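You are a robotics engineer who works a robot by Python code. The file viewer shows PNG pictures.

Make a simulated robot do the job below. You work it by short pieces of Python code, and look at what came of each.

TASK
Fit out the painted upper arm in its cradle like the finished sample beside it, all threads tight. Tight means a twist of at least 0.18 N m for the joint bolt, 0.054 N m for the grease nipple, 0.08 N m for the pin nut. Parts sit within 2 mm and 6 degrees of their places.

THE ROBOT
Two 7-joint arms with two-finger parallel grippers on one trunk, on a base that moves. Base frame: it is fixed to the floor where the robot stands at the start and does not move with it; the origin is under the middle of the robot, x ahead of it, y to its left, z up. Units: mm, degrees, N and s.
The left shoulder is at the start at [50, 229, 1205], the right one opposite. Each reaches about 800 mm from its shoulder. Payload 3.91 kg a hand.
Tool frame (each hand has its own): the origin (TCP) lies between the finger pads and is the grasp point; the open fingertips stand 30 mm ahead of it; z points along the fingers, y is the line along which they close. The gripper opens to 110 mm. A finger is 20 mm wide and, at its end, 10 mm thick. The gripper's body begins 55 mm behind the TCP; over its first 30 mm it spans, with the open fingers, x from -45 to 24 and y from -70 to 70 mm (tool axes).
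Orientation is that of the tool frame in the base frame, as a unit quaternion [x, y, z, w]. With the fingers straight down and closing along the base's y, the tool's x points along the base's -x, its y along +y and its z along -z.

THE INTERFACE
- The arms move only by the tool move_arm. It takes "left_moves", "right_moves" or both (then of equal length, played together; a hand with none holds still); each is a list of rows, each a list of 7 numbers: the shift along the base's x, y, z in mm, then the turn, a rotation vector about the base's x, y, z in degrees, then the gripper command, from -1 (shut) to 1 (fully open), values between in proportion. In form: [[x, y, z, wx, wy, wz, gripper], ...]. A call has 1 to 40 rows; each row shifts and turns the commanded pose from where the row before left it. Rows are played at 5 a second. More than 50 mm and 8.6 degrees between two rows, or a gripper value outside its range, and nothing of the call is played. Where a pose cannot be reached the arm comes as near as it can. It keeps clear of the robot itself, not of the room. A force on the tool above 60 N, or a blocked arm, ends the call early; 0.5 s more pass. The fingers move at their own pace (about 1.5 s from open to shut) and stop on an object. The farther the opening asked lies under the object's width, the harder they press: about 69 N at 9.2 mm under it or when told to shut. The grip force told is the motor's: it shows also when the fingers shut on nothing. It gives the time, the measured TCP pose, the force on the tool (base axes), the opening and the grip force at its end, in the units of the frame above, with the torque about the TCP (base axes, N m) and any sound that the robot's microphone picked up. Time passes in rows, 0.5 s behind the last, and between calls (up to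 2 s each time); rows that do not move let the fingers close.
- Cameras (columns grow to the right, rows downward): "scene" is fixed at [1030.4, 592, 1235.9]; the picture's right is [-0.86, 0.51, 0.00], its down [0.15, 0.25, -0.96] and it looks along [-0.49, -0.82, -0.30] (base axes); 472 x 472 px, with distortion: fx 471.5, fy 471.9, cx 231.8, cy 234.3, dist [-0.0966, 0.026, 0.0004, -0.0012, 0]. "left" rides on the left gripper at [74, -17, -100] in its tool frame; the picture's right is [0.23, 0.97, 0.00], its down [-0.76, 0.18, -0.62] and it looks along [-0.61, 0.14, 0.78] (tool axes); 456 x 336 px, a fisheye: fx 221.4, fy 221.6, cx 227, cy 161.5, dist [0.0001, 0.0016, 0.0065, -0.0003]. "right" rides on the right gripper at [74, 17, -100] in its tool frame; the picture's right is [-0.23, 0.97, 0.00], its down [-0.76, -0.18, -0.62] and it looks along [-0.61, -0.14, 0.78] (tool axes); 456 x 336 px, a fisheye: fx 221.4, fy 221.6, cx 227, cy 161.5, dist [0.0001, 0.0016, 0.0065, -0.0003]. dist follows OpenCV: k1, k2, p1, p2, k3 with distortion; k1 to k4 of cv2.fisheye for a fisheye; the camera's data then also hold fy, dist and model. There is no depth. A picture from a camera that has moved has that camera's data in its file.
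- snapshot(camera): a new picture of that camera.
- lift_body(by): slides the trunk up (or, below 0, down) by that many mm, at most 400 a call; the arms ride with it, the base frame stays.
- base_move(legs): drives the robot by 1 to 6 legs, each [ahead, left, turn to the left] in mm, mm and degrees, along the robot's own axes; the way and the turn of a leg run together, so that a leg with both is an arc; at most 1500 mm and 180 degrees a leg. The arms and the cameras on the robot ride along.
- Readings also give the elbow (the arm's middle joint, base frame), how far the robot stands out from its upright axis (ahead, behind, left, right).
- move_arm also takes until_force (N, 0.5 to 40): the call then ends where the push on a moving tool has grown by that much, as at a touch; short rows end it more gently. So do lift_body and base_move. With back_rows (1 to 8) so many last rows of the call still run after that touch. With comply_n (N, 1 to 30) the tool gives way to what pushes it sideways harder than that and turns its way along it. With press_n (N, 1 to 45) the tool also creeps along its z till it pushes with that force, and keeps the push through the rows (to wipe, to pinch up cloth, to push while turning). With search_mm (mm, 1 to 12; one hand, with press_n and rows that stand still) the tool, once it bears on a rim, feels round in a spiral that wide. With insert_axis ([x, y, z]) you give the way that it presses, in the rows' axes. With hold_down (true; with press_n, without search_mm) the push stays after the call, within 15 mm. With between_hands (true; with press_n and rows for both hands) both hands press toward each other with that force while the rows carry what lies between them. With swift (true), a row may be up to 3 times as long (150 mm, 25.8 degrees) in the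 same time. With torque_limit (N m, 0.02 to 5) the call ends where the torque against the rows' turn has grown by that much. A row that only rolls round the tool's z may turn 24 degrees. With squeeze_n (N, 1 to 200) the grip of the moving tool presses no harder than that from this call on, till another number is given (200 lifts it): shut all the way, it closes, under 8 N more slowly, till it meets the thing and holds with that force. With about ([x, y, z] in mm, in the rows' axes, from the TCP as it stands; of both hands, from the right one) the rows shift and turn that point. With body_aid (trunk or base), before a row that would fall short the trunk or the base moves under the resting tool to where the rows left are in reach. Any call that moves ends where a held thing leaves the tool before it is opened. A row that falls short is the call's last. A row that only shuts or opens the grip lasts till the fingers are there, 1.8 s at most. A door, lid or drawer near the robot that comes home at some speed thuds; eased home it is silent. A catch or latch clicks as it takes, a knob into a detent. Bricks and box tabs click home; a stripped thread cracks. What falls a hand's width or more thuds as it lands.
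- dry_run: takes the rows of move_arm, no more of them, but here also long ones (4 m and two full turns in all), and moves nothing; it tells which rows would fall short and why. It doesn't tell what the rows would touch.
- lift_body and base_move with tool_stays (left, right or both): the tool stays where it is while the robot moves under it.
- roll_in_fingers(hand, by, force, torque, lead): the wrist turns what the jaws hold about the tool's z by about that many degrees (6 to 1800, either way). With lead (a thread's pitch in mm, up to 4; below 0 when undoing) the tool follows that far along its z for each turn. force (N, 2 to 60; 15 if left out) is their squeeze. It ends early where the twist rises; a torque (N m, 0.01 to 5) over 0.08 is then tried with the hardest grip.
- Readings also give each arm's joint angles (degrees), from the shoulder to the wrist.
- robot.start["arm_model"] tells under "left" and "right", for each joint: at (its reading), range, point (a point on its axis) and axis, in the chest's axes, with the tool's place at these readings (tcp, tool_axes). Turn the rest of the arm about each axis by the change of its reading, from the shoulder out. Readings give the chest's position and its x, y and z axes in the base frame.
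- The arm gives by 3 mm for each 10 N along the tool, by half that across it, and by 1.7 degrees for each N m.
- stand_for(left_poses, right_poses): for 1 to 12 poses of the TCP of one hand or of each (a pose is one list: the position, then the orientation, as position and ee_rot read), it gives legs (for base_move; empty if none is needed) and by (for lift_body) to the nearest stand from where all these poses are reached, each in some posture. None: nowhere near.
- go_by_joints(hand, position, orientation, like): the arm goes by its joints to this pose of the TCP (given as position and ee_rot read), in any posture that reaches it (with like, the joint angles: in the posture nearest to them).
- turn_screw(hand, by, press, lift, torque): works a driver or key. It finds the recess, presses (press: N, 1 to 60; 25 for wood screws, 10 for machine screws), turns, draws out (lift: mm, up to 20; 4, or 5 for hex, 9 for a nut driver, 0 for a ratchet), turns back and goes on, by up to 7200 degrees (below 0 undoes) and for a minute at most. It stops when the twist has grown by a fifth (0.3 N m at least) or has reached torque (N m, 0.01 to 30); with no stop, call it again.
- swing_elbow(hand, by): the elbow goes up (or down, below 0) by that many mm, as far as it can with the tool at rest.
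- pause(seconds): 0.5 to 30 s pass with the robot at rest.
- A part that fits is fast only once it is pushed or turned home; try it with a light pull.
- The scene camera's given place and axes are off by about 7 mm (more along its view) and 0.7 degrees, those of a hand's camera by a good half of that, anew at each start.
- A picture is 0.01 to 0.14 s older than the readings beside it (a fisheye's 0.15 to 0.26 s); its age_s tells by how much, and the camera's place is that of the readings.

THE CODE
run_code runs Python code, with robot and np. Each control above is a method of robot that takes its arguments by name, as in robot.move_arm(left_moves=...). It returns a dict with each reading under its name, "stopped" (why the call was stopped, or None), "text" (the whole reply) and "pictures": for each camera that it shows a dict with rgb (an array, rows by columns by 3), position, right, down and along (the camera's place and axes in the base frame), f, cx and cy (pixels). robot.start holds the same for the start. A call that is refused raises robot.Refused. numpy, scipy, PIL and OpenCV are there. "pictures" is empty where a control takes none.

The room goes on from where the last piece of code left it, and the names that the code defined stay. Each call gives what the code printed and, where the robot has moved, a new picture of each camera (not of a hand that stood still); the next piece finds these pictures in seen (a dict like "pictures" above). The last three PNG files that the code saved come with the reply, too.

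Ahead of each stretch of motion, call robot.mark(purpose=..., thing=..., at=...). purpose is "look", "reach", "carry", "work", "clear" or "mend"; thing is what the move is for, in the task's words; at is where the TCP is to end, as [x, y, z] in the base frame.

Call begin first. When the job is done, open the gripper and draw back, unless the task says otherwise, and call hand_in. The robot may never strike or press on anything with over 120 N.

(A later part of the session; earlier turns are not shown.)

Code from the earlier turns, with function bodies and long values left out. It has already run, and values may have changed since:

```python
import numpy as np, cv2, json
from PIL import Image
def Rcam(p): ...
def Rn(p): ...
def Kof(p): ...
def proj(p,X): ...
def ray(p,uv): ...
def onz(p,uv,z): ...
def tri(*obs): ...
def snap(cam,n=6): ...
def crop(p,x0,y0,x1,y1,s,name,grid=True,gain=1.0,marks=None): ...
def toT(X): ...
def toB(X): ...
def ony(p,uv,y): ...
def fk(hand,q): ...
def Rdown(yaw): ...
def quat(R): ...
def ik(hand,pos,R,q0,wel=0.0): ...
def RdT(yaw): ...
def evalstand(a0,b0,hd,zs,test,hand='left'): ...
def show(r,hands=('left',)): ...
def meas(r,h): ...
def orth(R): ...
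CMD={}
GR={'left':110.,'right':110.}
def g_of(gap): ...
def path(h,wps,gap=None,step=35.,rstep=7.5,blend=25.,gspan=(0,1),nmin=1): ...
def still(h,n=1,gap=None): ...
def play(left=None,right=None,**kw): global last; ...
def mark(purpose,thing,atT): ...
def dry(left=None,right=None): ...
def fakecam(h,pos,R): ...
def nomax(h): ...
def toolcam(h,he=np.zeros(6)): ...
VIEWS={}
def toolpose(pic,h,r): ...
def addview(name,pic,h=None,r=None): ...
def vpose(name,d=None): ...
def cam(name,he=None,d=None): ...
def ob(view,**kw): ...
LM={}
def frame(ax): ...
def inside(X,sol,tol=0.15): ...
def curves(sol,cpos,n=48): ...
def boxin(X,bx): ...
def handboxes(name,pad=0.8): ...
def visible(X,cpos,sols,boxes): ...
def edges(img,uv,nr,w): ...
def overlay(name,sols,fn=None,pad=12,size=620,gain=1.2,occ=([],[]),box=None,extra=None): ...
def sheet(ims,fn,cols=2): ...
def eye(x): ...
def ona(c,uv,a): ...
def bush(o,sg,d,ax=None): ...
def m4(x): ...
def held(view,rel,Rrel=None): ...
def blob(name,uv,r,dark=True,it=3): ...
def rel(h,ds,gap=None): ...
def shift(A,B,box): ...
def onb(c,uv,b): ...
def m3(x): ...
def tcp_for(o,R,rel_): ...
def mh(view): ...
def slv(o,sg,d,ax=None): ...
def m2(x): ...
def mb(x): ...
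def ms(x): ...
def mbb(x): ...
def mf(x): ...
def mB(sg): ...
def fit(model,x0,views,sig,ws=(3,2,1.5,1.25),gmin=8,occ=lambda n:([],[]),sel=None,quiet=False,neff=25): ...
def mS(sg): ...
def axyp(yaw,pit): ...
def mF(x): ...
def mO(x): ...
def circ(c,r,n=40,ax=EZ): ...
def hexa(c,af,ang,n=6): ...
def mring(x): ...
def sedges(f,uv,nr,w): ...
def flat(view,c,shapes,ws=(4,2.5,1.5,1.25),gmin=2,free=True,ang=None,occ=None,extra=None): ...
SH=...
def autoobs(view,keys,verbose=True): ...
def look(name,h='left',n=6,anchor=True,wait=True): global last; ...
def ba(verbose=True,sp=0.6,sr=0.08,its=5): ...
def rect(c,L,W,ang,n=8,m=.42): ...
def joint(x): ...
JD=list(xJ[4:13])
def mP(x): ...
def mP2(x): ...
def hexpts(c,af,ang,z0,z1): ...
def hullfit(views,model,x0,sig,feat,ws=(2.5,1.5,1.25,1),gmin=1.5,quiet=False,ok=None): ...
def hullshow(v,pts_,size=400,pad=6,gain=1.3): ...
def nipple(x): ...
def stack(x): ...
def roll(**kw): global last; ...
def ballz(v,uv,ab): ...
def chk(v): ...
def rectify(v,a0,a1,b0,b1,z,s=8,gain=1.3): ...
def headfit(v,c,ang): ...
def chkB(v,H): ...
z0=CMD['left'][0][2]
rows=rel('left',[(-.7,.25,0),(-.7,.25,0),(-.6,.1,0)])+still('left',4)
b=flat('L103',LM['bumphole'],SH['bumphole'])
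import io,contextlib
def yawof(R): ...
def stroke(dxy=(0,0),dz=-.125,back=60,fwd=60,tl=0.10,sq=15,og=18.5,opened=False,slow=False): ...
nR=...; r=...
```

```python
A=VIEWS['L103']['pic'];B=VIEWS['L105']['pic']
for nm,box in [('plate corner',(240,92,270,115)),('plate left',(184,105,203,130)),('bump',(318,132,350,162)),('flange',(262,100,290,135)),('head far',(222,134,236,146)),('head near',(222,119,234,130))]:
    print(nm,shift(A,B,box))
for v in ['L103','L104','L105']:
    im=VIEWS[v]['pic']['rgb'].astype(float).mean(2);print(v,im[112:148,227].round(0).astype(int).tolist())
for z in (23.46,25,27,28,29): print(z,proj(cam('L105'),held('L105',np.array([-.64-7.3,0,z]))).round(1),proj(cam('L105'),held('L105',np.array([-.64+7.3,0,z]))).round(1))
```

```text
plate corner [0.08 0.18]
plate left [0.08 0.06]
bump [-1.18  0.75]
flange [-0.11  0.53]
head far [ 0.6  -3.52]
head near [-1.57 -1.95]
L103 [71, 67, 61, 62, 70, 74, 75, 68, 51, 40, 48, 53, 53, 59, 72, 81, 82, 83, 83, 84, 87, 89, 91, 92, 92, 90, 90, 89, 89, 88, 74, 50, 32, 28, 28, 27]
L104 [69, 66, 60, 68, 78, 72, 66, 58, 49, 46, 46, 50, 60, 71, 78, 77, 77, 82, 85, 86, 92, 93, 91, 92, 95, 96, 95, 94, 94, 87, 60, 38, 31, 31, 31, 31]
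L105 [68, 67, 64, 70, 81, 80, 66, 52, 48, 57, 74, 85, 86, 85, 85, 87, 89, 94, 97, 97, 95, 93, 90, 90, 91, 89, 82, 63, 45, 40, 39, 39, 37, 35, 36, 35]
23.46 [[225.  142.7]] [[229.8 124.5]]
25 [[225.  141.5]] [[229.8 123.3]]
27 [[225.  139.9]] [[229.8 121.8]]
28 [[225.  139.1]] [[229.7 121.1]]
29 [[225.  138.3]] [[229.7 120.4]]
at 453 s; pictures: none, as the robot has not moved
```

```python
rows=still('left',1,gap=18.5)+rel('left',[(0,0,-1.6,0,0,24),(0,0,0,0,0,24),(0,0,0,0,0,12)],gap=18.5)
r=play(rows)
look('L106',anchor=False)
P_,R_=vpose('L106')
for zt in (925.0,926.0):
    s=flat('L106',[817.8,-163.5,zt],[('h',12.8,'bright')],ang=30,ws=(2.5,1.5,1.25));print('rel',R_.T@(s['X']-P_),s['ang'],s['size'],s['X'])
x=fit(lambda x:joint(list(x)+JD),[818.2,-128.5,918,89.8],['L106'],[3,3,2,1])
sheet([overlay('L106',joint(list(x)+JD),size=600,pad=6),overlay('L106',s['mod'],size=600,pad=14,gain=1.3)],'a.png')
```

```text
t 455.8 stopped: None
  left T [ 819.1 -162.4  949.5] yaw 120.4 z [ 0.  0. -1.] F [-0.   0.5 -0.8] M [0.008, -0.019, 0.0] gap 18.0 grip 0.1 q [83.3, 5.3, -91.4, 59.9, -94.9, 84.9, 4.5]
  > left joints allow a turn about the tool's z of: [170.0, -170.0]
  cmd [ 818.3  -163.13  949.96] meas-cmd [[0.8, 0.8, -0.5], [0.7, 0.5, 1.6]] drot [-0.19 -0.18  0.25]
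L106 pose [ 818.92 -162.31  950.12] vs cmd [0.62 0.81 0.15] [-0.19 -0.1   0.15] F [-0.6  0.1  0. ]
rel [-0.36  0.85 25.12] 29.703400562771275 [np.float64(12.83)] [ 818.04 -162.4   925.  ]
rel [ 0.24  0.7  24.12] 29.704265839905062 [np.float64(12.73)] [ 818.47 -162.84  926.  ]
fit [ 818.84 -128.34  918.82   89.71] sd [0.16 0.29 0.48 0.23] n {'L106': 64} med px 0.14
at 456 s; pictures: scene, left, a.png
```

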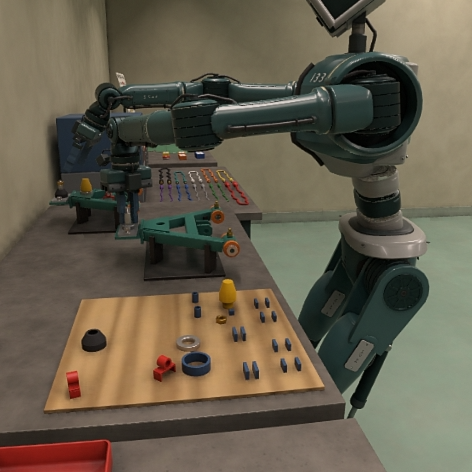

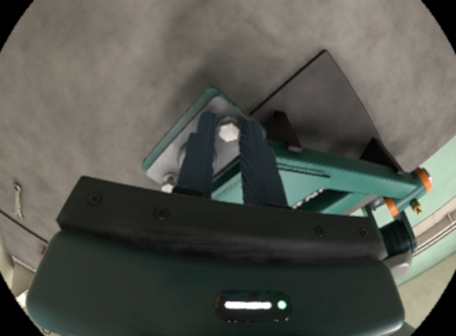

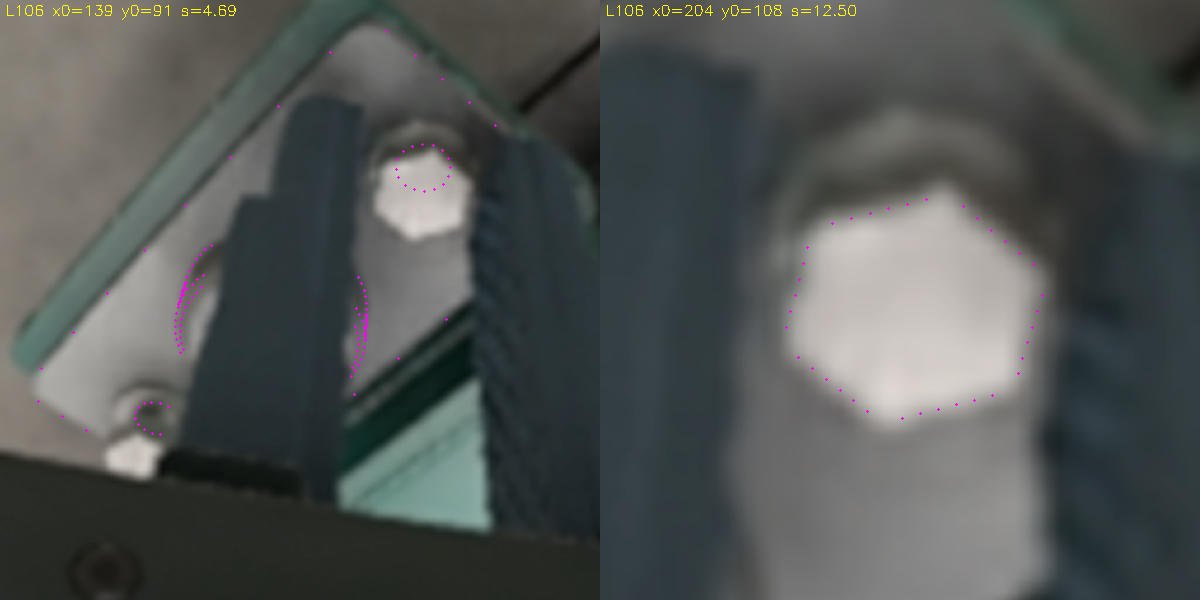

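```python
r=play(rel('left',[(-.4,-.2,.8)]))
r=stroke(back=0,opened=True,dz=0,slow=7.5,tl=0.10);nR+=1
look('L107',anchor=False,wait=False)
crop(VIEWS['L107']['pic'],190,90,280,170,9,'a.png',gain=1.3)
r2=robot.pause(seconds=0.5);print(r2['left_ft_torque'])
```

```text
t 456.9 stopped: None
  left T [ 816.5 -163.6  951.7] yaw 120.3 z [-0.  0. -1.] F [ 0.2 -0.1  0.3] M [0.008, -0.019, 0.0] gap 18.0 grip 0.0 q [83.4, 5.2, -91.4, 60.1, -94.8, 85.1, 4.8]
  > left joints allow a turn about the tool's z of: [170.0, -170.0]
  cmd [ 817.9  -163.33  950.76] meas-cmd [[-1.4, -0.3, 0.9], [-0.5, -0.4, 1.8]] drot [-0.11  0.04  0.18]
t 459.5 [ 817.4 -163.6  951.9] yaw 60.3 F [ 2.6 -1.2  0.3] Mz 0.040 gap 12.0 grip 17.1 []
L107 pose [ 817.98 -163.62  951.5 ] vs cmd [ 0.09 -0.29  0.74] [-0.38 -0.01  0.06] F [ 2.6 -1.2  0.3]
[-0.01, 0.0, 0.01]
at 460 s; pictures: scene, left, a.png
```

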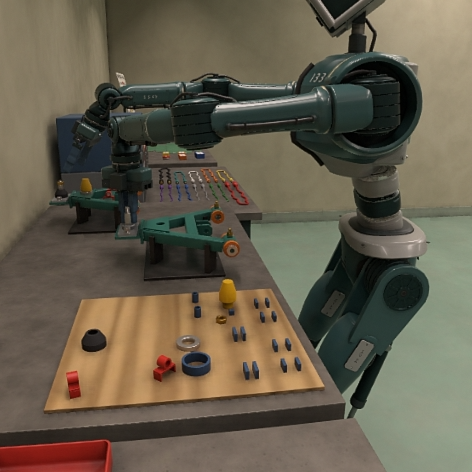

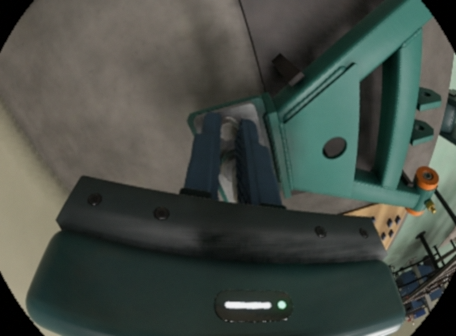

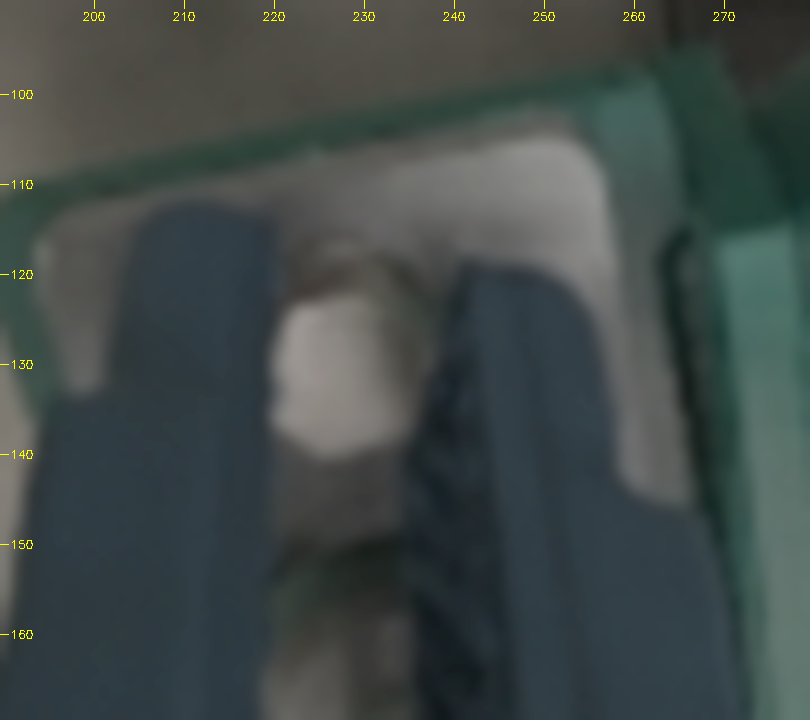

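```python
for i in range(5):
    r=stroke(dz=-.15,slow=10,tl=0.10);nR+=1
    F=toT(r['left_wrist_force'])
    if r['stopped'] or np.linalg.norm(F)>9 or r['left_ft_torque'][2]>.07 or r['left_finger_gap']>13.2: break
print(nR)
look('L108',anchor=False,wait=False)
crop(VIEWS['L108']['pic'],190,90,280,170,9,'a.png',gain=1.3)
```

```text
t 463.6 [ 818.3 -163.4  951.5] yaw 60.4 F [ 3.2 -1.   0.1] Mz 0.010 gap 12.5 grip 8.9 []
t 467.6 [ 818.4 -163.4  951.6] yaw 60.1 F [2.3 0.3 0. ] Mz 0.090 gap 12.2 grip 17.6 []
24
L108 pose [ 818.6  -162.93  951.69] vs cmd [0.7  0.4  1.23] [ 0.02 -0.02  0.06] F [2.3 0.3 0. ]
at 468 s; pictures: scene, a.png
```

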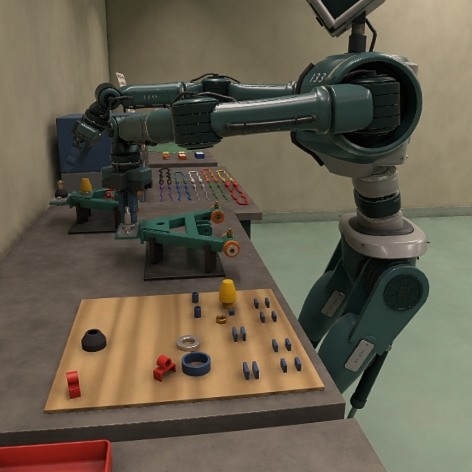

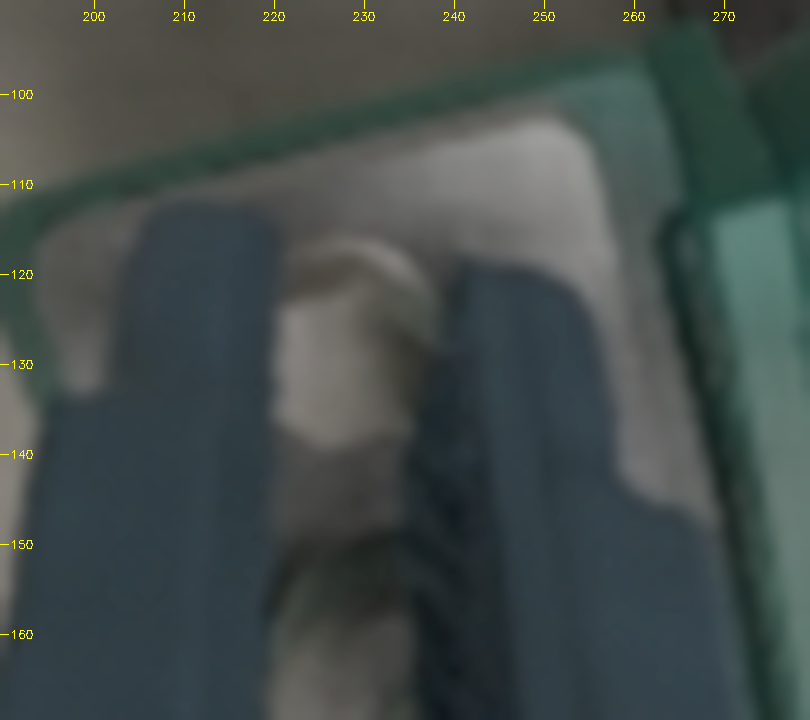

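```python
mark('work','tighten the second joint bolt',[818,-163.4,951])
def tq(n=3):
    v=[robot.snapshot(camera='left') for i in range(0)]
    r=robot.pause(seconds=0.5);return r['left_ft_torque'][2]
r=play(rel('left',[(0,0,0,0,0,-1.5)]*9),torque_limit=0.14,squeeze_n=35)
print([l for l in r['text'].split('\n') if any(k in l for k in('heard','sound','stopped','torque'))])
```

```text
t 470.6 stopped: stopped in row 8 (left hand): the torque grew by the amount asked; the commanded pose is now the measured one
  left T [ 818.6 -163.1  951.6] yaw 50.6 z [-0.  0. -1.] F [ 0.5  1.2 -0.1] M [-0.008, 0.019, 0.03] gap 11.9 grip 33.9 q [84.1, 5.2, -92.7, 59.9, -93.5, 84.5, -65.1]
  > left joints allow a turn about the tool's z of: [100.0, -240.0]
  > stopped in row 8 (left hand): the torque grew by the amount asked; the commanded pose is now the measured one
  cmd [ 817.9  -163.33  950.46] meas-cmd [[0.7, 0.2, 1.1], [0.6, -0.3, 1.2]] drot [0.08 0.36 3.91]
  re-anchored [ 818.54 -163.36  951.63]
['left_ft_torque: [0.0, 0.02, 0.03]', 'right_ft_torque: [0.02, 0.0, 0.03]', 'stopped in row 8 (left hand): the torque grew by the amount asked; the commanded pose is now the measured one']
at 471 s; pictures: scene, left
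```

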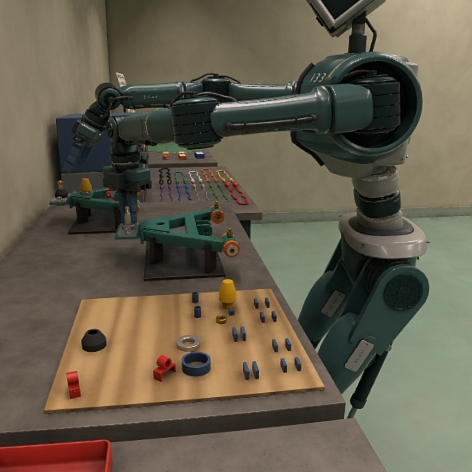

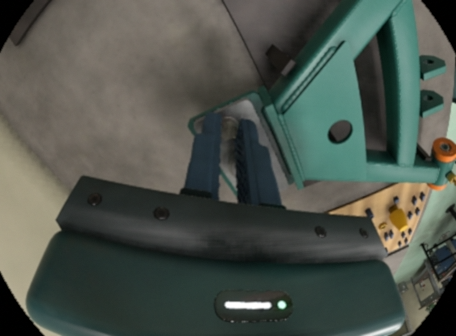

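```python
print([robot.snapshot(camera='left').get('left_ft_torque') for i in range(6)])
look('L109',wait=False)
r=play(rel('left',[(0,0,0,0,0,-1.2)]*10),torque_limit=0.22)
print([l for l in r['text'].split('\n') if any(k in l for k in('heard','sound','stopped','torque'))])
look('L110',wait=False)
sheet([overlay(v,[circ((0,0,0),1)],size=500,box=(205,105,48),gain=1.6) for v in ['L108','L109','L110']],'a.png',3)
```

```text
[None, None, None, None, None, None]
L109 pose [ 818.78 -163.36  951.78] vs cmd [0.24 0.01 0.15] [0.1  0.34 3.91] F [ 0.5  1.2 -0.1]
t 472.3 stopped: stopped in row 4 (left hand): the torque grew by the amount asked; the commanded pose is now the measured one
  left T [ 818.5 -163.   951.6] yaw 47.3 z [ 0.  0. -1.] F [ 0.4 -0.2 -0.4] M [-0.002, -0.022, 0.06] gap 11.9 grip 33.7 q [84.2, 5.2, -92.8, 60.0, -93.5, 84.4, -68.3]
  > left joints allow a turn about the tool's z of: [100.0, -240.0]
  > stopped in row 4 (left hand): the torque grew by the amount asked; the commanded pose is now the measured one
  cmd [ 818.78 -163.36  951.78] meas-cmd [[-0.3, 0.3, -0.2], [-0.2, -0.5, 0.3]] drot [-0.11 -0.28  8.72]
  re-anchored [ 818.51 -163.45  951.84]
['left_ft_torque: [-0.01, -0.02, 0.06]', 'right_ft_torque: [0.0, -0.01, -0.02]', 'stopped in row 4 (left hand): the torque grew by the amount asked; the commanded pose is now the measured one']
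L110 pose [ 818.86 -163.23  951.79] vs cmd [ 0.35  0.22 -0.05] [-0.03 -0.19  8.72] F [ 0.4 -0.2 -0.4]
at 472 s; pictures: scene, left, a.png
```

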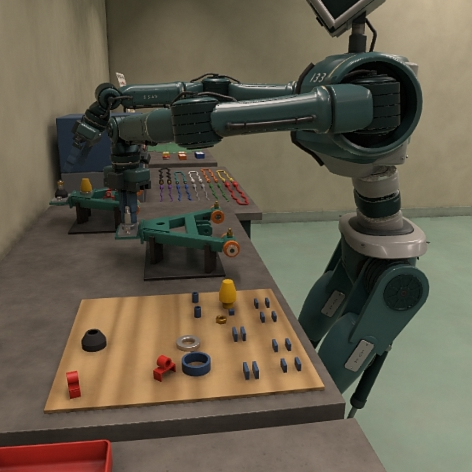

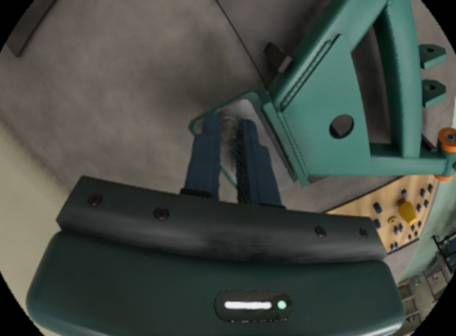

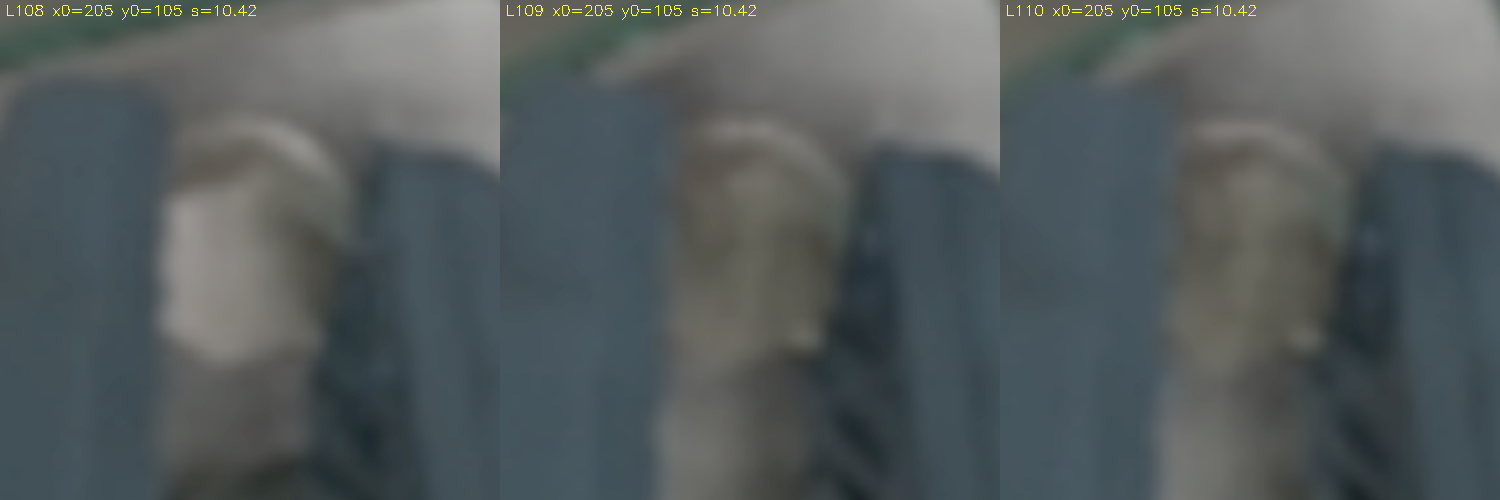

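```python
p=CMD['left'][0];R=RdT(73.4)
mark('reach','first joint bolt',[818.2,-93.4,953.5])
rows=still('left',1,gap=16.2);GR['left']=16.2
rows+=path('left',[(p+[0,0,14],None),((848,-162,968),RdT(55)),((862,-128,968),RdT(63)),((848,-95,968),RdT(70)),((818.3,-93.4,966),R)],gap=19.5,gspan=(.3,.6),step=18,blend=8)
t=dry(rows)
if 'every row' in t:
    play(rows)
    look('L111')
    P_,R_=vpose('L111')
    x=fit(lambda x:joint(list(x)+JD),[818.2,-128.5,918.1,89.8],['L111'],[3,3,.3,1])
    for zt in (929.5,):
        s=flat('L111',[818.2,-93.4,zt],[('h',12.8,'bright')],ang=43.4,ws=(2.5,1.5,1.25));print('rel',R_.T@(s['X']-P_),s['ang'],s['size'],s['X'],s['err'],s['frac'])
    s2=flat('L111',[817.8,-163.5,924.9],[('h',12.8,'bright')],ang=17,ws=(2.5,1.5,1.25));print('right head',s2['X'],s2['ang'],s2['size'])
    sheet([overlay('L111',joint(list(x)+JD),size=600,pad=6),overlay('L111',s['mod'],size=600,pad=14,gain=1.3)],'a.png')
```

```text
11 rows; every row is in reach
t 475.2 stopped: None
  left T [817.6 -94.4 966.6] yaw 73.7 z [-0. -0. -1.] F [0.6 0.  0.3] M [0.026, -0.065, -0.03] gap 20.0 grip 0.0 q [85.4, 18.4, -91.9, 73.9, -93.2, 85.6, -41.5]
  > left joints allow a turn about the tool's z of: [130.0, -210.0]
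  cmd [818.3 -93.4 966. ] meas-cmd [[-0.7, -1.0, 0.6], [-0.5, -2.0, 0.6]] drot [-0.08  0.08  0.34]
L111 pose [817.83 -94.73 966.76] vs cmd [-0.47 -1.33  0.76] [-0.11  0.14  0.05] F [ 0.4  0.5 -1.4]
fit [ 818.18 -128.66  918.24   90.24] sd [0.08 0.1  0.25 0.35] n {'L111': 199} med px 0.40
rel [-2.16 -0.29 37.26] 43.31489825095214 [np.float64(12.88)] [818.63 -92.81 929.5 ] 0.0699733452463156 1.0
right head [ 817.93 -164.35  924.9 ] 13.971825603246991 [np.float64(14.2)]
at 476 s; pictures: scene, left, a.png
```

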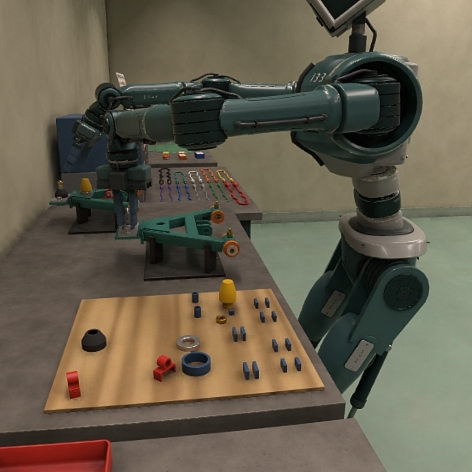

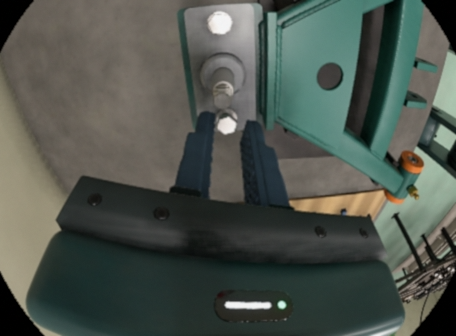

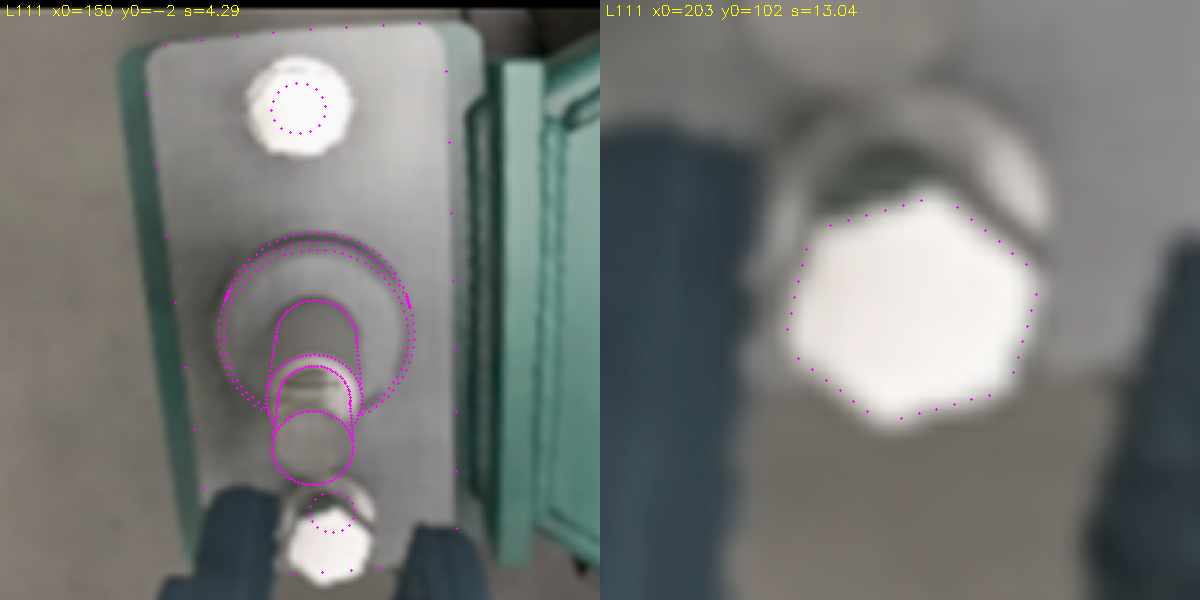

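```python
r=play(rel('left',[(.4,1.1,-8),(0,0,-5.5)]),until_force=4)
if not r['stopped']:
    mark('work','run the first joint bolt down',[818.2,-93.4,951])
    r=stroke(back=0,opened=True,fwd=13.4,dz=0,slow=13.4)
    nL=0
    while nL<8:
        r=stroke(dz=-.13);nL+=1
        F=toT(r['left_wrist_force'])
        if r['stopped'] or np.linalg.norm(F)>9 or r['left_ft_torque'][2]>.07 or r['left_finger_gap']>13.2: break
    look('L112',anchor=False,wait=False)
    crop(VIEWS['L112']['pic'],190,90,280,170,9,'a.png',gain=1.3)
```

```text
t 476.6 stopped: None
  left T [817.6 -93.3 952.1] yaw 73.4 z [-0. -0. -1.] F [ 0.3 -0.5  0.6] M [-0.004, 0.009, 0.01] gap 20.0 grip 0.1 q [84.1, 18.4, -92.5, 73.5, -94.0, 84.3, -41.8]
  > left joints allow a turn about the tool's z of: [130.0, -210.0]
  cmd [818.23 -93.63 953.26] meas-cmd [[-0.7, 0.3, -1.2], [-0.4, -0.3, -0.9]] drot [-0.01  0.16 -0.02]
t 478.3 [818.3 -93.8 952.3] yaw 60.1 F [-0.9 -0.1 -0.1] Mz 0.010 gap 12.5 grip 15.0 []
t 481.3 [818.5 -93.4 952. ] yaw 60.5 F [3.5 1.4 0.2] Mz 0.030 gap 12.4 grip 18.5 []
t 484.5 [818.8 -93.2 951.9] yaw 60.3 F [0.9 2.3 0. ] Mz -0.010 gap 12.4 grip 17.4 []
t 487.8 [818.5 -92.8 951.6] yaw 60.0 F [ 1.  -0.9  0.7] Mz 0.020 gap 12.4 grip 18.9 []
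t 490.8 [817.7 -93.1 952.2] yaw 60.0 F [ 3.5 -0.7 -0.7] Mz -0.020 gap 12.7 grip 9.5 []
t 493.9 [818.3 -92.5 951.4] yaw 60.0 F [3.2 0.1 0.4] Mz 0.050 gap 12.6 grip 11.2 []
t 497.0 [818.3 -93.1 952.1] yaw 60.0 F [0.9 2.8 1.5] Mz 0.000 gap 12.2 grip 14.1 []
t 500.7 [818.2 -93.1 951.9] yaw 60.0 F [-0.5  0.1  0.3] Mz -0.030 gap 12.2 grip 12.4 []
t 504.1 [818.3 -93.2 952.4] yaw 59.8 F [0.1 0.2 0.5] Mz 0.000 gap 12.2 grip 18.2 []
L112 pose [818.37 -92.54 952.15] vs cmd [ 0.14  1.09 -0.07] [-0.09  0.18 -0.27] F [0.1 0.2 0.5]
at 504 s; pictures: scene, left, a.png
```

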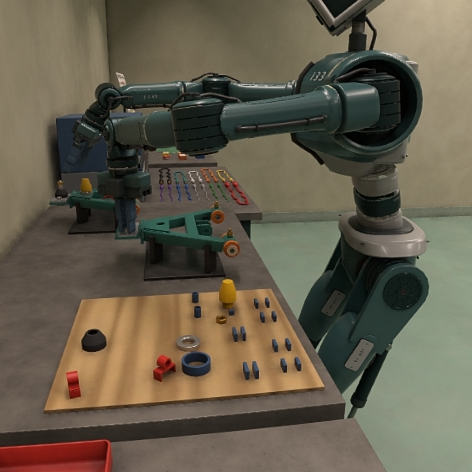

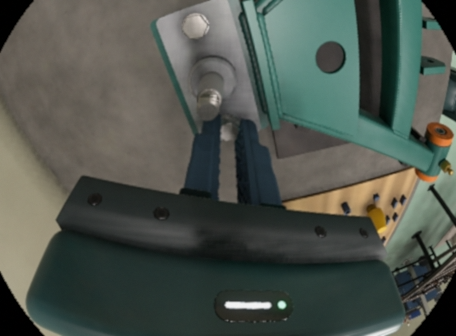

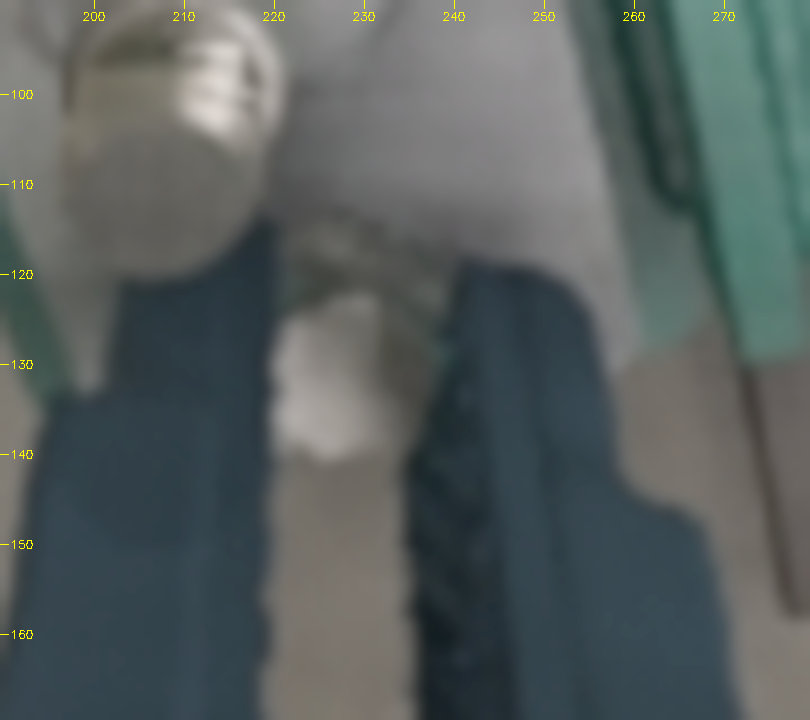

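```python
while nL<26:
    r=stroke(dz=-.15 if nL<20 else 0,slow=False if nL<20 else 10);nL+=1
    F=toT(r['left_wrist_force'])
    if r['stopped'] or np.linalg.norm(F)>9 or r['left_ft_torque'][2]>.07 or r['left_finger_gap']>13.2: break
print(nL,CMD['left'][0])
look('L113',anchor=False,wait=False)
crop(VIEWS['L113']['pic'],190,90,280,170,9,'a.png',gain=1.3)
```

```text
t 507.6 [818.5 -92.7 952.9] yaw 59.9 F [ 0.9 -0.4  0.4] Mz -0.020 gap 12.2 grip 17.8 []
t 510.7 [818.7 -93.  952.1] yaw 59.9 F [0.6 0.2 0.2] Mz 0.010 gap 12.2 grip 17.9 []
t 513.7 [818.7 -92.8 951.9] yaw 59.8 F [ 3.3 -1.6  0.3] Mz -0.010 gap 12.4 grip 12.3 []
t 516.9 [818.2 -92.9 952.8] yaw 59.9 F [ 3.3 -0.4  0.7] Mz 0.050 gap 12.2 grip 18.4 []
t 520.4 [818.3 -92.7 952.5] yaw 59.8 F [2.4 0.2 1.6] Mz 0.010 gap 12.2 grip 18.0 []
t 523.6 [818.7 -92.3 951.5] yaw 60.3 F [ 0.6 -0.4  0. ] Mz 0.010 gap 12.2 grip 12.0 []
t 526.8 [818.6 -92.6 951.5] yaw 60.1 F [-0.3 -0.2  0. ] Mz 0.000 gap 11.9 grip 17.0 []
t 531.1 [818.6 -92.4 951.4] yaw 60.1 F [-0.1 -0.4 -1.6] Mz -0.020 gap 12.0 grip 12.8 []
t 534.2 [818.8 -93.1 952.3] yaw 59.9 F [ 2.2 -0.9  0.3] Mz 0.020 gap 12.2 grip 11.8 []
t 537.3 [819.7 -92.5 952.9] yaw 60.1 F [ 2.6  1.9 -0.2] Mz 0.050 gap 12.3 grip 17.7 []
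t 540.2 [819.5 -93.1 952.8] yaw 59.8 F [ 3.5 -1.1  0.3] Mz 0.040 gap 12.3 grip 17.4 []
t 543.4 [818.4 -92.9 952.2] yaw 60.1 F [3.5 0.7 0.8] Mz -0.020 gap 12.4 grip 13.0 []
t 547.5 [818.6 -93.1 952.1] yaw 59.8 F [-0.2 -0.4  0.3] Mz 0.000 gap 12.3 grip 16.3 []
t 551.3 [818.8 -93.3 951.4] yaw 60.0 F [2.2 0.5 0.3] Mz -0.020 gap 12.2 grip 11.5 []
t 555.5 [818.6 -93.7 951.7] yaw 60.1 F [ 1.5 -2.7 -0.8] Mz 0.040 gap 12.3 grip 15.3 []
t 559.2 [817.7 -92.8 953. ] yaw 79.7 F [ 1.  -0.  -0.2] Mz -0.030 gap 12.2 grip 16.5 ['stopped in row 12 (left hand): the torque grew by the amount asked; the commanded pose is now the measured one']
24 [817.66 -92.81 953.02]
L113 pose [818.   -92.72 953.13] vs cmd [0.34 0.09 0.11] [-0.06 -0.08 19.64] F [ 1.  -0.  -0.2]
at 559 s; pictures: scene, left, a.png
```

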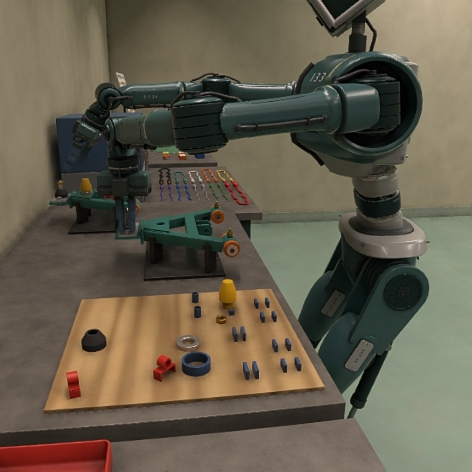

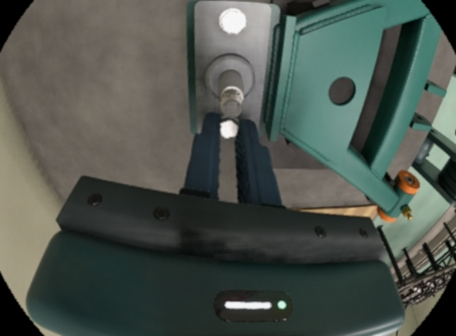

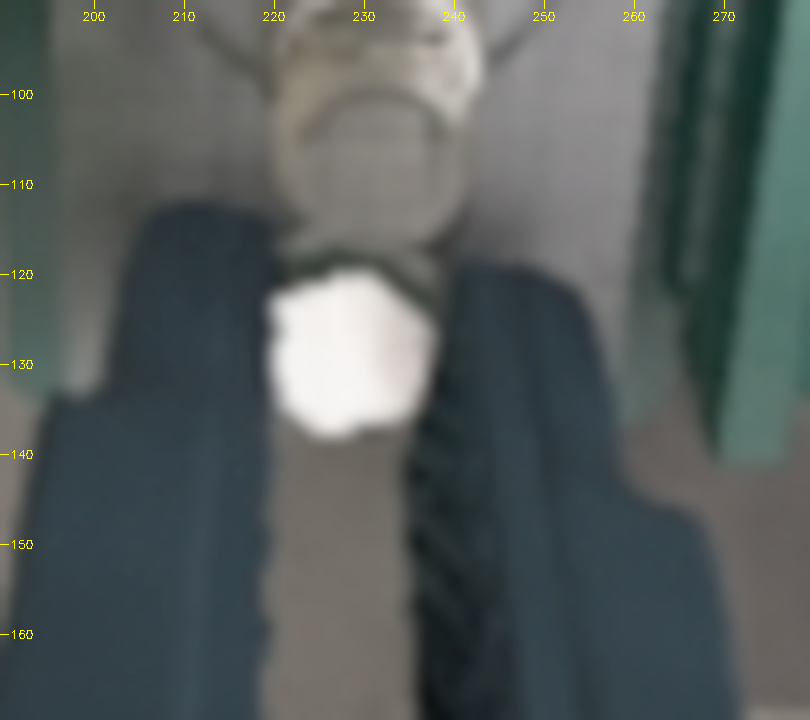

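```python
look('L113',anchor=True,wait=False)
mark('work','tighten the first joint bolt',[818.2,-93.4,951])
r=play(still('left',1,gap=16.5)+rel('left',[(0,-.4,-2.1),(0,0,0)],gap=16.5)+still('left',1,gap=0),squeeze_n=35)
look('L114',wait=False)
if r['left_finger_gap']<12.8:
    r=play(rel('left',[(0,0,0,0,0,-1.5)]*18),torque_limit=0.23)
    print([l for l in r['text'].split('\n') if any(k in l for k in('heard','sound','stopped','torque'))])
    look('L115',wait=False)
    sheet([overlay(v,[circ((0,0,0),1)],size=500,box=(205,105,48),gain=1.2) for v in ['L113','L114','L115']],'a.png',3)
```

```text
L113 pose [818.   -92.72 953.13] vs cmd [0.34 0.09 0.11] [-0.06 -0.08 19.64] F [ 1.  -0.  -0.2]
t 561.1 stopped: None
  left T [817.6 -92.5 952. ] yaw 79.7 z [ 0. -0. -1.] F [ 3.9 -0.9  0.5] M [0.002, 0.022, 0.0] gap 11.6 grip 33.7 q [83.9, 18.6, -92.4, 73.8, -94.6, 84.1, -35.5]
  > left joints allow a turn about the tool's z of: [130.0, -210.0]
  cmd [818.   -93.12 951.03] meas-cmd [[-0.4, 0.6, 1.0], [-0.7, 0.1, 0.1]] drot [-0.02 -0.16  0.05]
L114 pose [817.77 -92.49 951.71] vs cmd [-0.22  0.62  0.69] [ 0.   -0.17  0.02] F [ 3.9 -0.9  0.5]
t 563.4 stopped: stopped in row 5 (left hand): the torque grew by the amount asked; the commanded pose is now the measured one
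  left T [817.7 -92.4 952. ] yaw 74.2 z [ 0. -0. -1.] F [1.3 0.1 1. ] M [0.048, 0.041, -0.01] gap 11.6 grip 34.3 q [83.9, 18.5, -92.5, 73.6, -94.4, 84.0, -41.2]
  > left joints allow a turn about the tool's z of: [130.0, -210.0]
  > stopped in row 5 (left hand): the torque grew by the amount asked; the commanded pose is now the measured one
  cmd [817.77 -92.49 951.71] meas-cmd [[-0.1, 0.1, 0.3], [-0.7, -0.9, -1.0]] drot [-0.03  0.01 21.51]
  re-anchored [817.39 -92.86 951.35]
['left_ft_torque: [0.06, 0.02, -0.01]', 'right_ft_torque: [0.04, 0.02, 0.01]', 'stopped in row 5 (left hand): the torque grew by the amount asked; the commanded pose is now the measured one']
L115 pose [817.89 -92.56 951.39] vs cmd [0.5  0.31 0.04] [-0.06 -0.01 21.41] F [1.3 0.1 1. ]
at 563 s; pictures: scene, left, a.png
```

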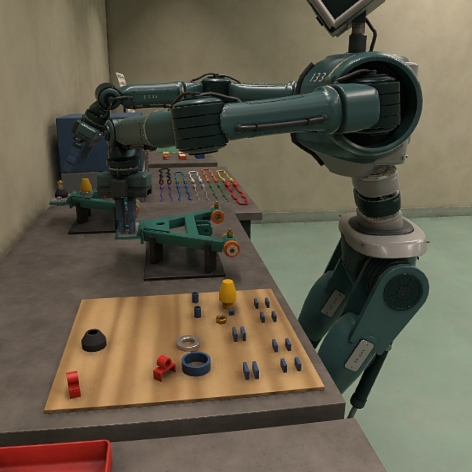

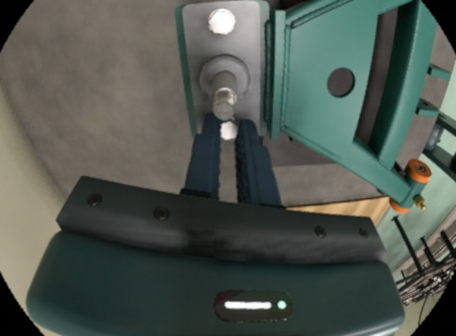

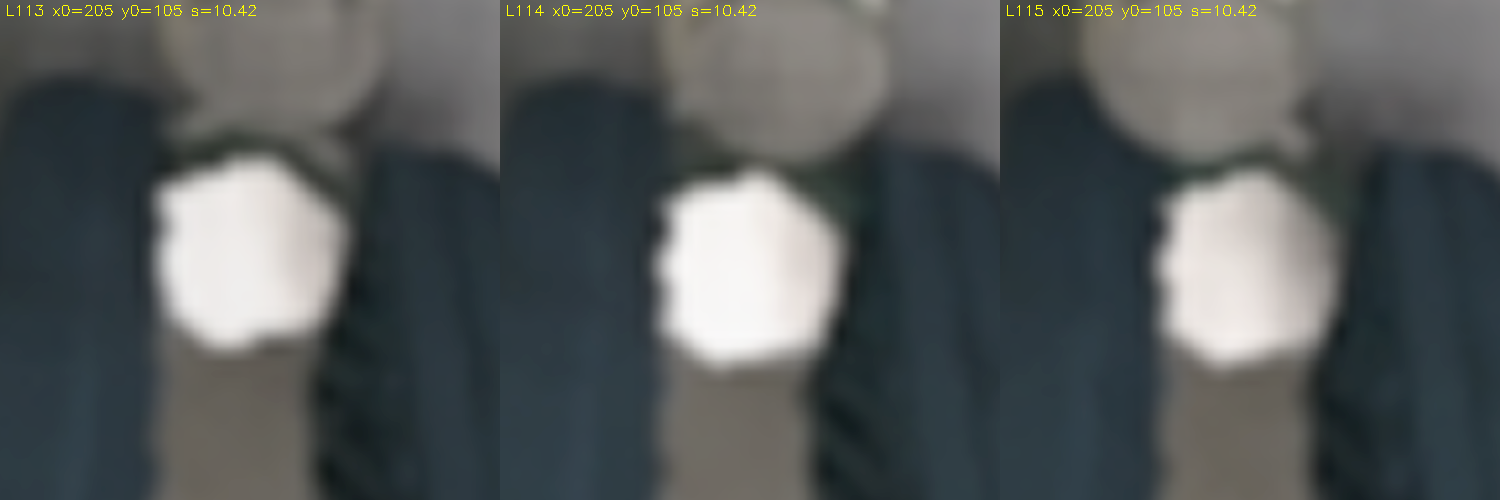

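```python
th=np.linspace(0,2*np.pi,48,endpoint=False)
def ringpts(c,r,z): return np.c_[c[0]+r*np.cos(th),c[1]+r*np.sin(th),np.full(48,z)]
def bootpts(x,z0=845.9):
    a,b,R0,h0,R1,h1=x[:6]
    return np.vstack([ringpts((a,b),R0,z0),ringpts((a,b),R0,z0+h0),ringpts((a,b),R1,z0+h1)])
vs=['L53','L61','L63','L67','L68','L70']
xb=hullfit(vs,bootpts,[853.4,269.1,19,9,9,24],[2,2,2,3,2,2],'dark',ws=(3,2,1.5,1))
sheet([hullshow(v,bootpts(xb),gain=2.2) for v in vs],'a.png',3)
p=snap('scene',8);addview('S115',p);crop(p,70,320,120,360,16,'b.png',gain=2.0)
```

```text
hull [852.96 269.06  18.6   11.27  11.4   23.5 ] sd [0.02 0.03 0.02 0.11 0.16 0.19] n [149, 138, 168, 64, 168, 135] med 0.16
at 563 s; pictures: a.png, b.png
```

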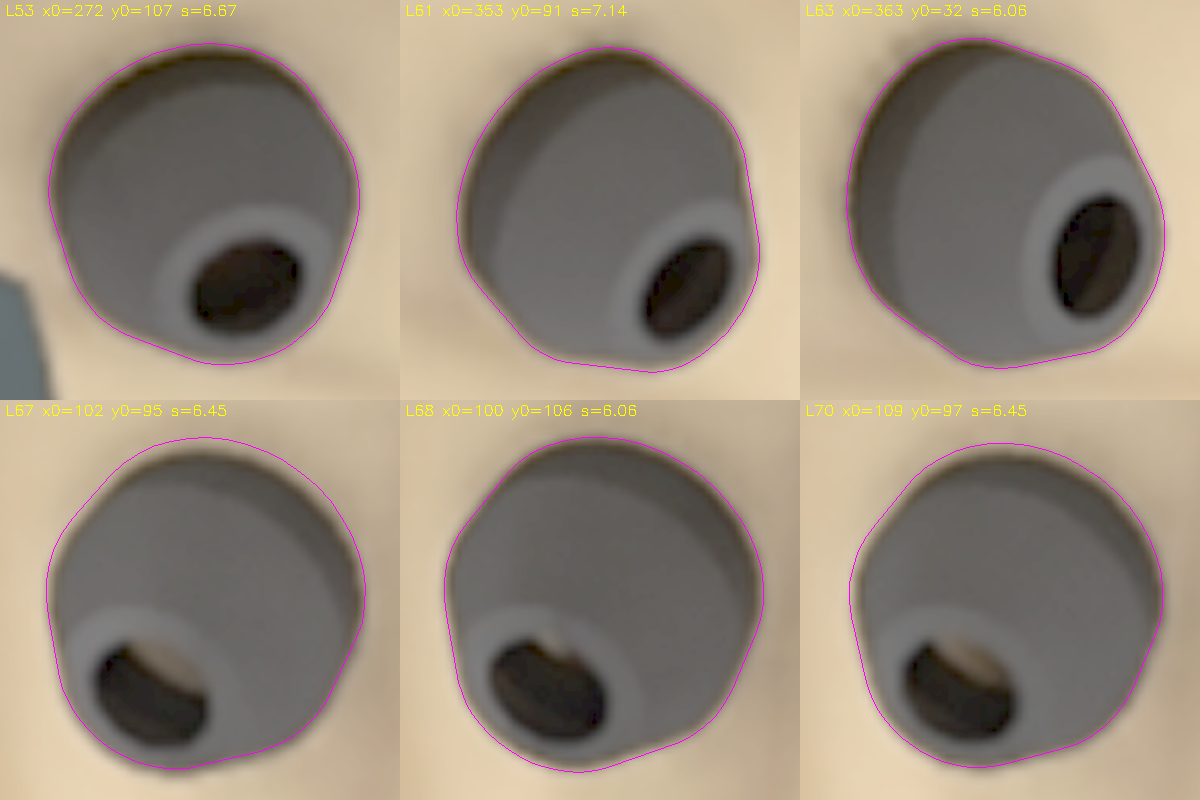

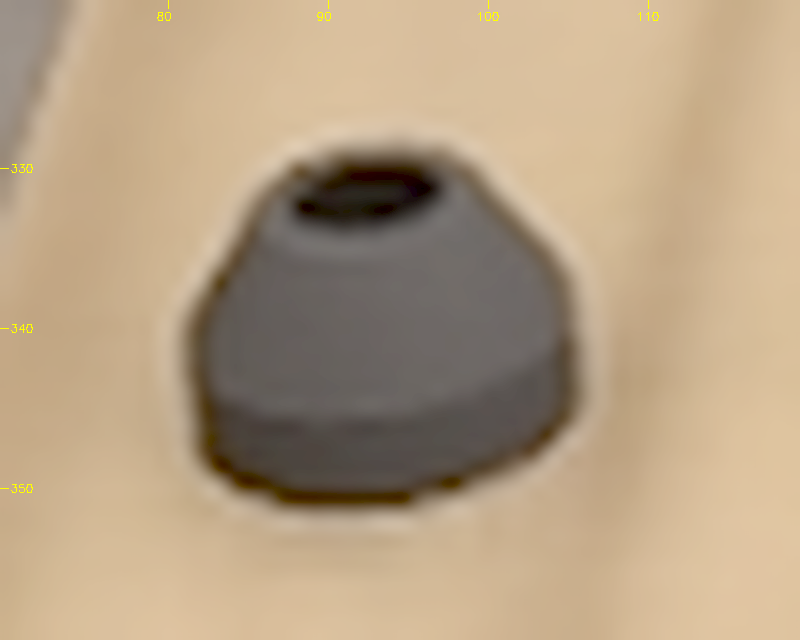

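```python
p=CMD['left'][0];BT=np.array([853.0,269.2,845.9]);R=RdT(55)
rows=still('left',1,gap=16.5);GR['left']=16.5
rows+=path('left',[(p+[0,0,16],None),(p+[3,35,26],None),((850,235,945),R),((BT[0],BT[1],925),R),((BT[0],BT[1],897),R)],gap=50,gspan=(.3,.7),blend=12)
t=dry(rows)
if 'every row' in t:
    mark('reach','boot',BT+[0,0,33])
    play(rows,squeeze_n=40)
    look('L116')
    x=hullfit(['L116'],lambda x:bootpts(list(x)+list(xb[2:])),BT[:2],[3,3],'dark',ws=(4,3,2,1.5,1),ok=lambda v,Q:visible(onz(cam(v),Q,850),cam(v)['position'],[],handboxes(v,1)))
    s=flat('L116',[x[0],x[1],869.9],[('c',7.5,'dark')]);print('top hole',s['X'],s['size'],s['err'])
    P_,R_=vpose('L116');print('rel',R_.T@(np.r_[x,845.9]-P_))
    Image.fromarray(hullshow('L116',bootpts(list(x)+list(xb[2:])),size=700,pad=20,gain=1.8)).save('a.png')
```

```text
15 rows; every row is in reach
t 567.8 stopped: None
  left T [854.2 270.6 896.4] yaw 55.0 z [-0.  0. -1.] F [-0.  -0.4 -0.7] M [0.011, -0.028, 0.01] gap 49.6 grip 0.0 q [77.9, 58.3, -93.7, 70.6, -91.5, 74.9, -103.0]
  > left joints allow a turn about the tool's z of: [70.0, -270.0]
  cmd [853.  269.2 897. ] meas-cmd [[1.2, 1.4, -0.6], [0.9, 0.6, -2.1]] drot [ 0.18  0.14 -0.03]
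L116 pose [854.61 270.3  895.52] vs cmd [ 1.61  1.1  -1.48] [ 0.14  0.11 -0.05] F [ 0.1 -0.3 -0.5]
hull [853.5  269.52] sd [0.04 0.05] n [165] med 0.10
top hole [853.45 269.34 869.9 ] [np.float64(7.39)] 0.10543803477151815
rel [ 1.31  0.31 49.62]
at 568 s; pictures: scene, left, a.png
```

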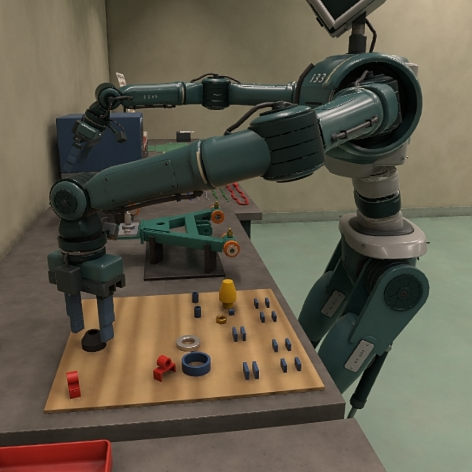

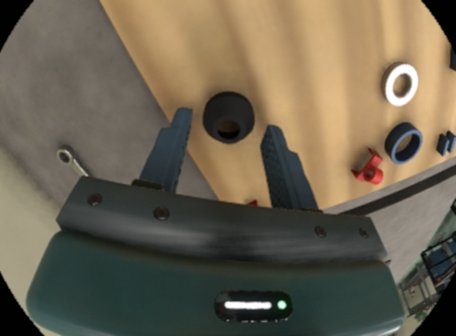

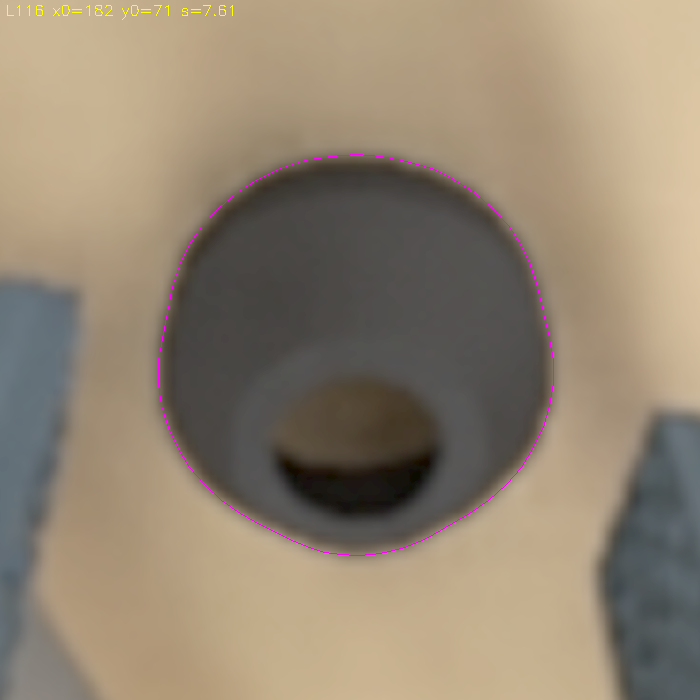

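```python
r=play(rel('left',[(-1.0,-.7,-10),(0,0,-6.4)]))
look('L117')
def bootfit(v,c):
    s=flat(v,[c[0],c[1],c[2]+24],[('c',7.4,'dark')],ws=(3,2,1.5,1.25));P_,R_=vpose(v)
    x=hullfit([v],lambda x:bootpts(list(x)+list(xb[2:]),c[2]),c[:2],[3,3],'dark',ws=(3,2,1.5,1),ok=lambda v,Q:visible(onz(cam(v),Q,c[2]+5),cam(v)['position'],[],handboxes(v,2)))
    rl=R_.T@(np.r_[x,c[2]]-P_);print('rel',rl.round(2),'by top hole',(R_.T@(s['X']-P_)).round(2),s['size'])
    Image.fromarray(hullshow(v,bootpts(list(x)+list(xb[2:]),c[2]),size=700,pad=20,gain=1.8)).save('a.png');return rl
rl=bootfit('L117',[853.5,269.5,845.9])
if abs(rl[0])<1.8 and 25.5<rl[2]<34.5:
    r=play(still('left',1,gap=0),squeeze_n=40)
    look('L118',wait=False)
    relBoot=bootfit('L118',held('L118',np.array([rl[0],0,rl[2]])))
```

```text
t 569.2 stopped: None
  left T [853.2 268.4 877.8] yaw 55.0 z [-0.  0. -1.] F [ 0.8 -0.3 -0.2] M [-0.003, -0.045, 0.04] gap 49.6 grip 0.1 q [76.1, 57.4, -94.0, 69.7, -91.7, 72.8, -103.0]
  > left joints allow a turn about the tool's z of: [70.0, -270.0]
  cmd [853.61 269.6  879.12] meas-cmd [[-0.4, -1.2, -1.3], [-0.6, -2.8, -1.0]] drot [ 0.18  0.14 -0.03]
L117 pose [853.23 268.3  877.65] vs cmd [-0.38 -1.3  -1.47] [ 0.13  0.16 -0.03] F [-0.5  0.3 -0.1]
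hull [853.08 269.24] sd [0.04 0.05] n [181] med 0.15
rel [-0.67  0.55 31.75] by top hole [-0.42  0.61  7.75] [np.float64(7.36)]
t 570.8 stopped: None
  left T [853.2 268.6 877.8] yaw 55.0 z [-0.  0. -1.] F [ 0.5 -0.4  0.1] M [0.035, -0.007, 0.0] gap 36.8 grip 40.6 q [76.0, 57.5, -94.0, 69.7, -91.8, 72.8, -103.0]
  > left joints allow a turn about the tool's z of: [70.0, -270.0]
  cmd [853.23 268.3  877.65] meas-cmd [[-0.1, 0.3, 0.1], [-0.8, -0.1, -0.3]] drot [ 0.18  0.14 -0.03]
L118 pose [853.22 268.54 877.7 ] vs cmd [-0.    0.24  0.05] [ 0.17  0.15 -0.04] F [ 0.5 -0.4  0.1]
hull [853.6  269.12] sd [0.06 0.05] n [117] med 0.14
rel [-0.66 -0.09 31.75] by top hole [-0.37 -0.05  7.75] [np.float64(7.39)]
at 571 s; pictures: scene, left, a.png
```

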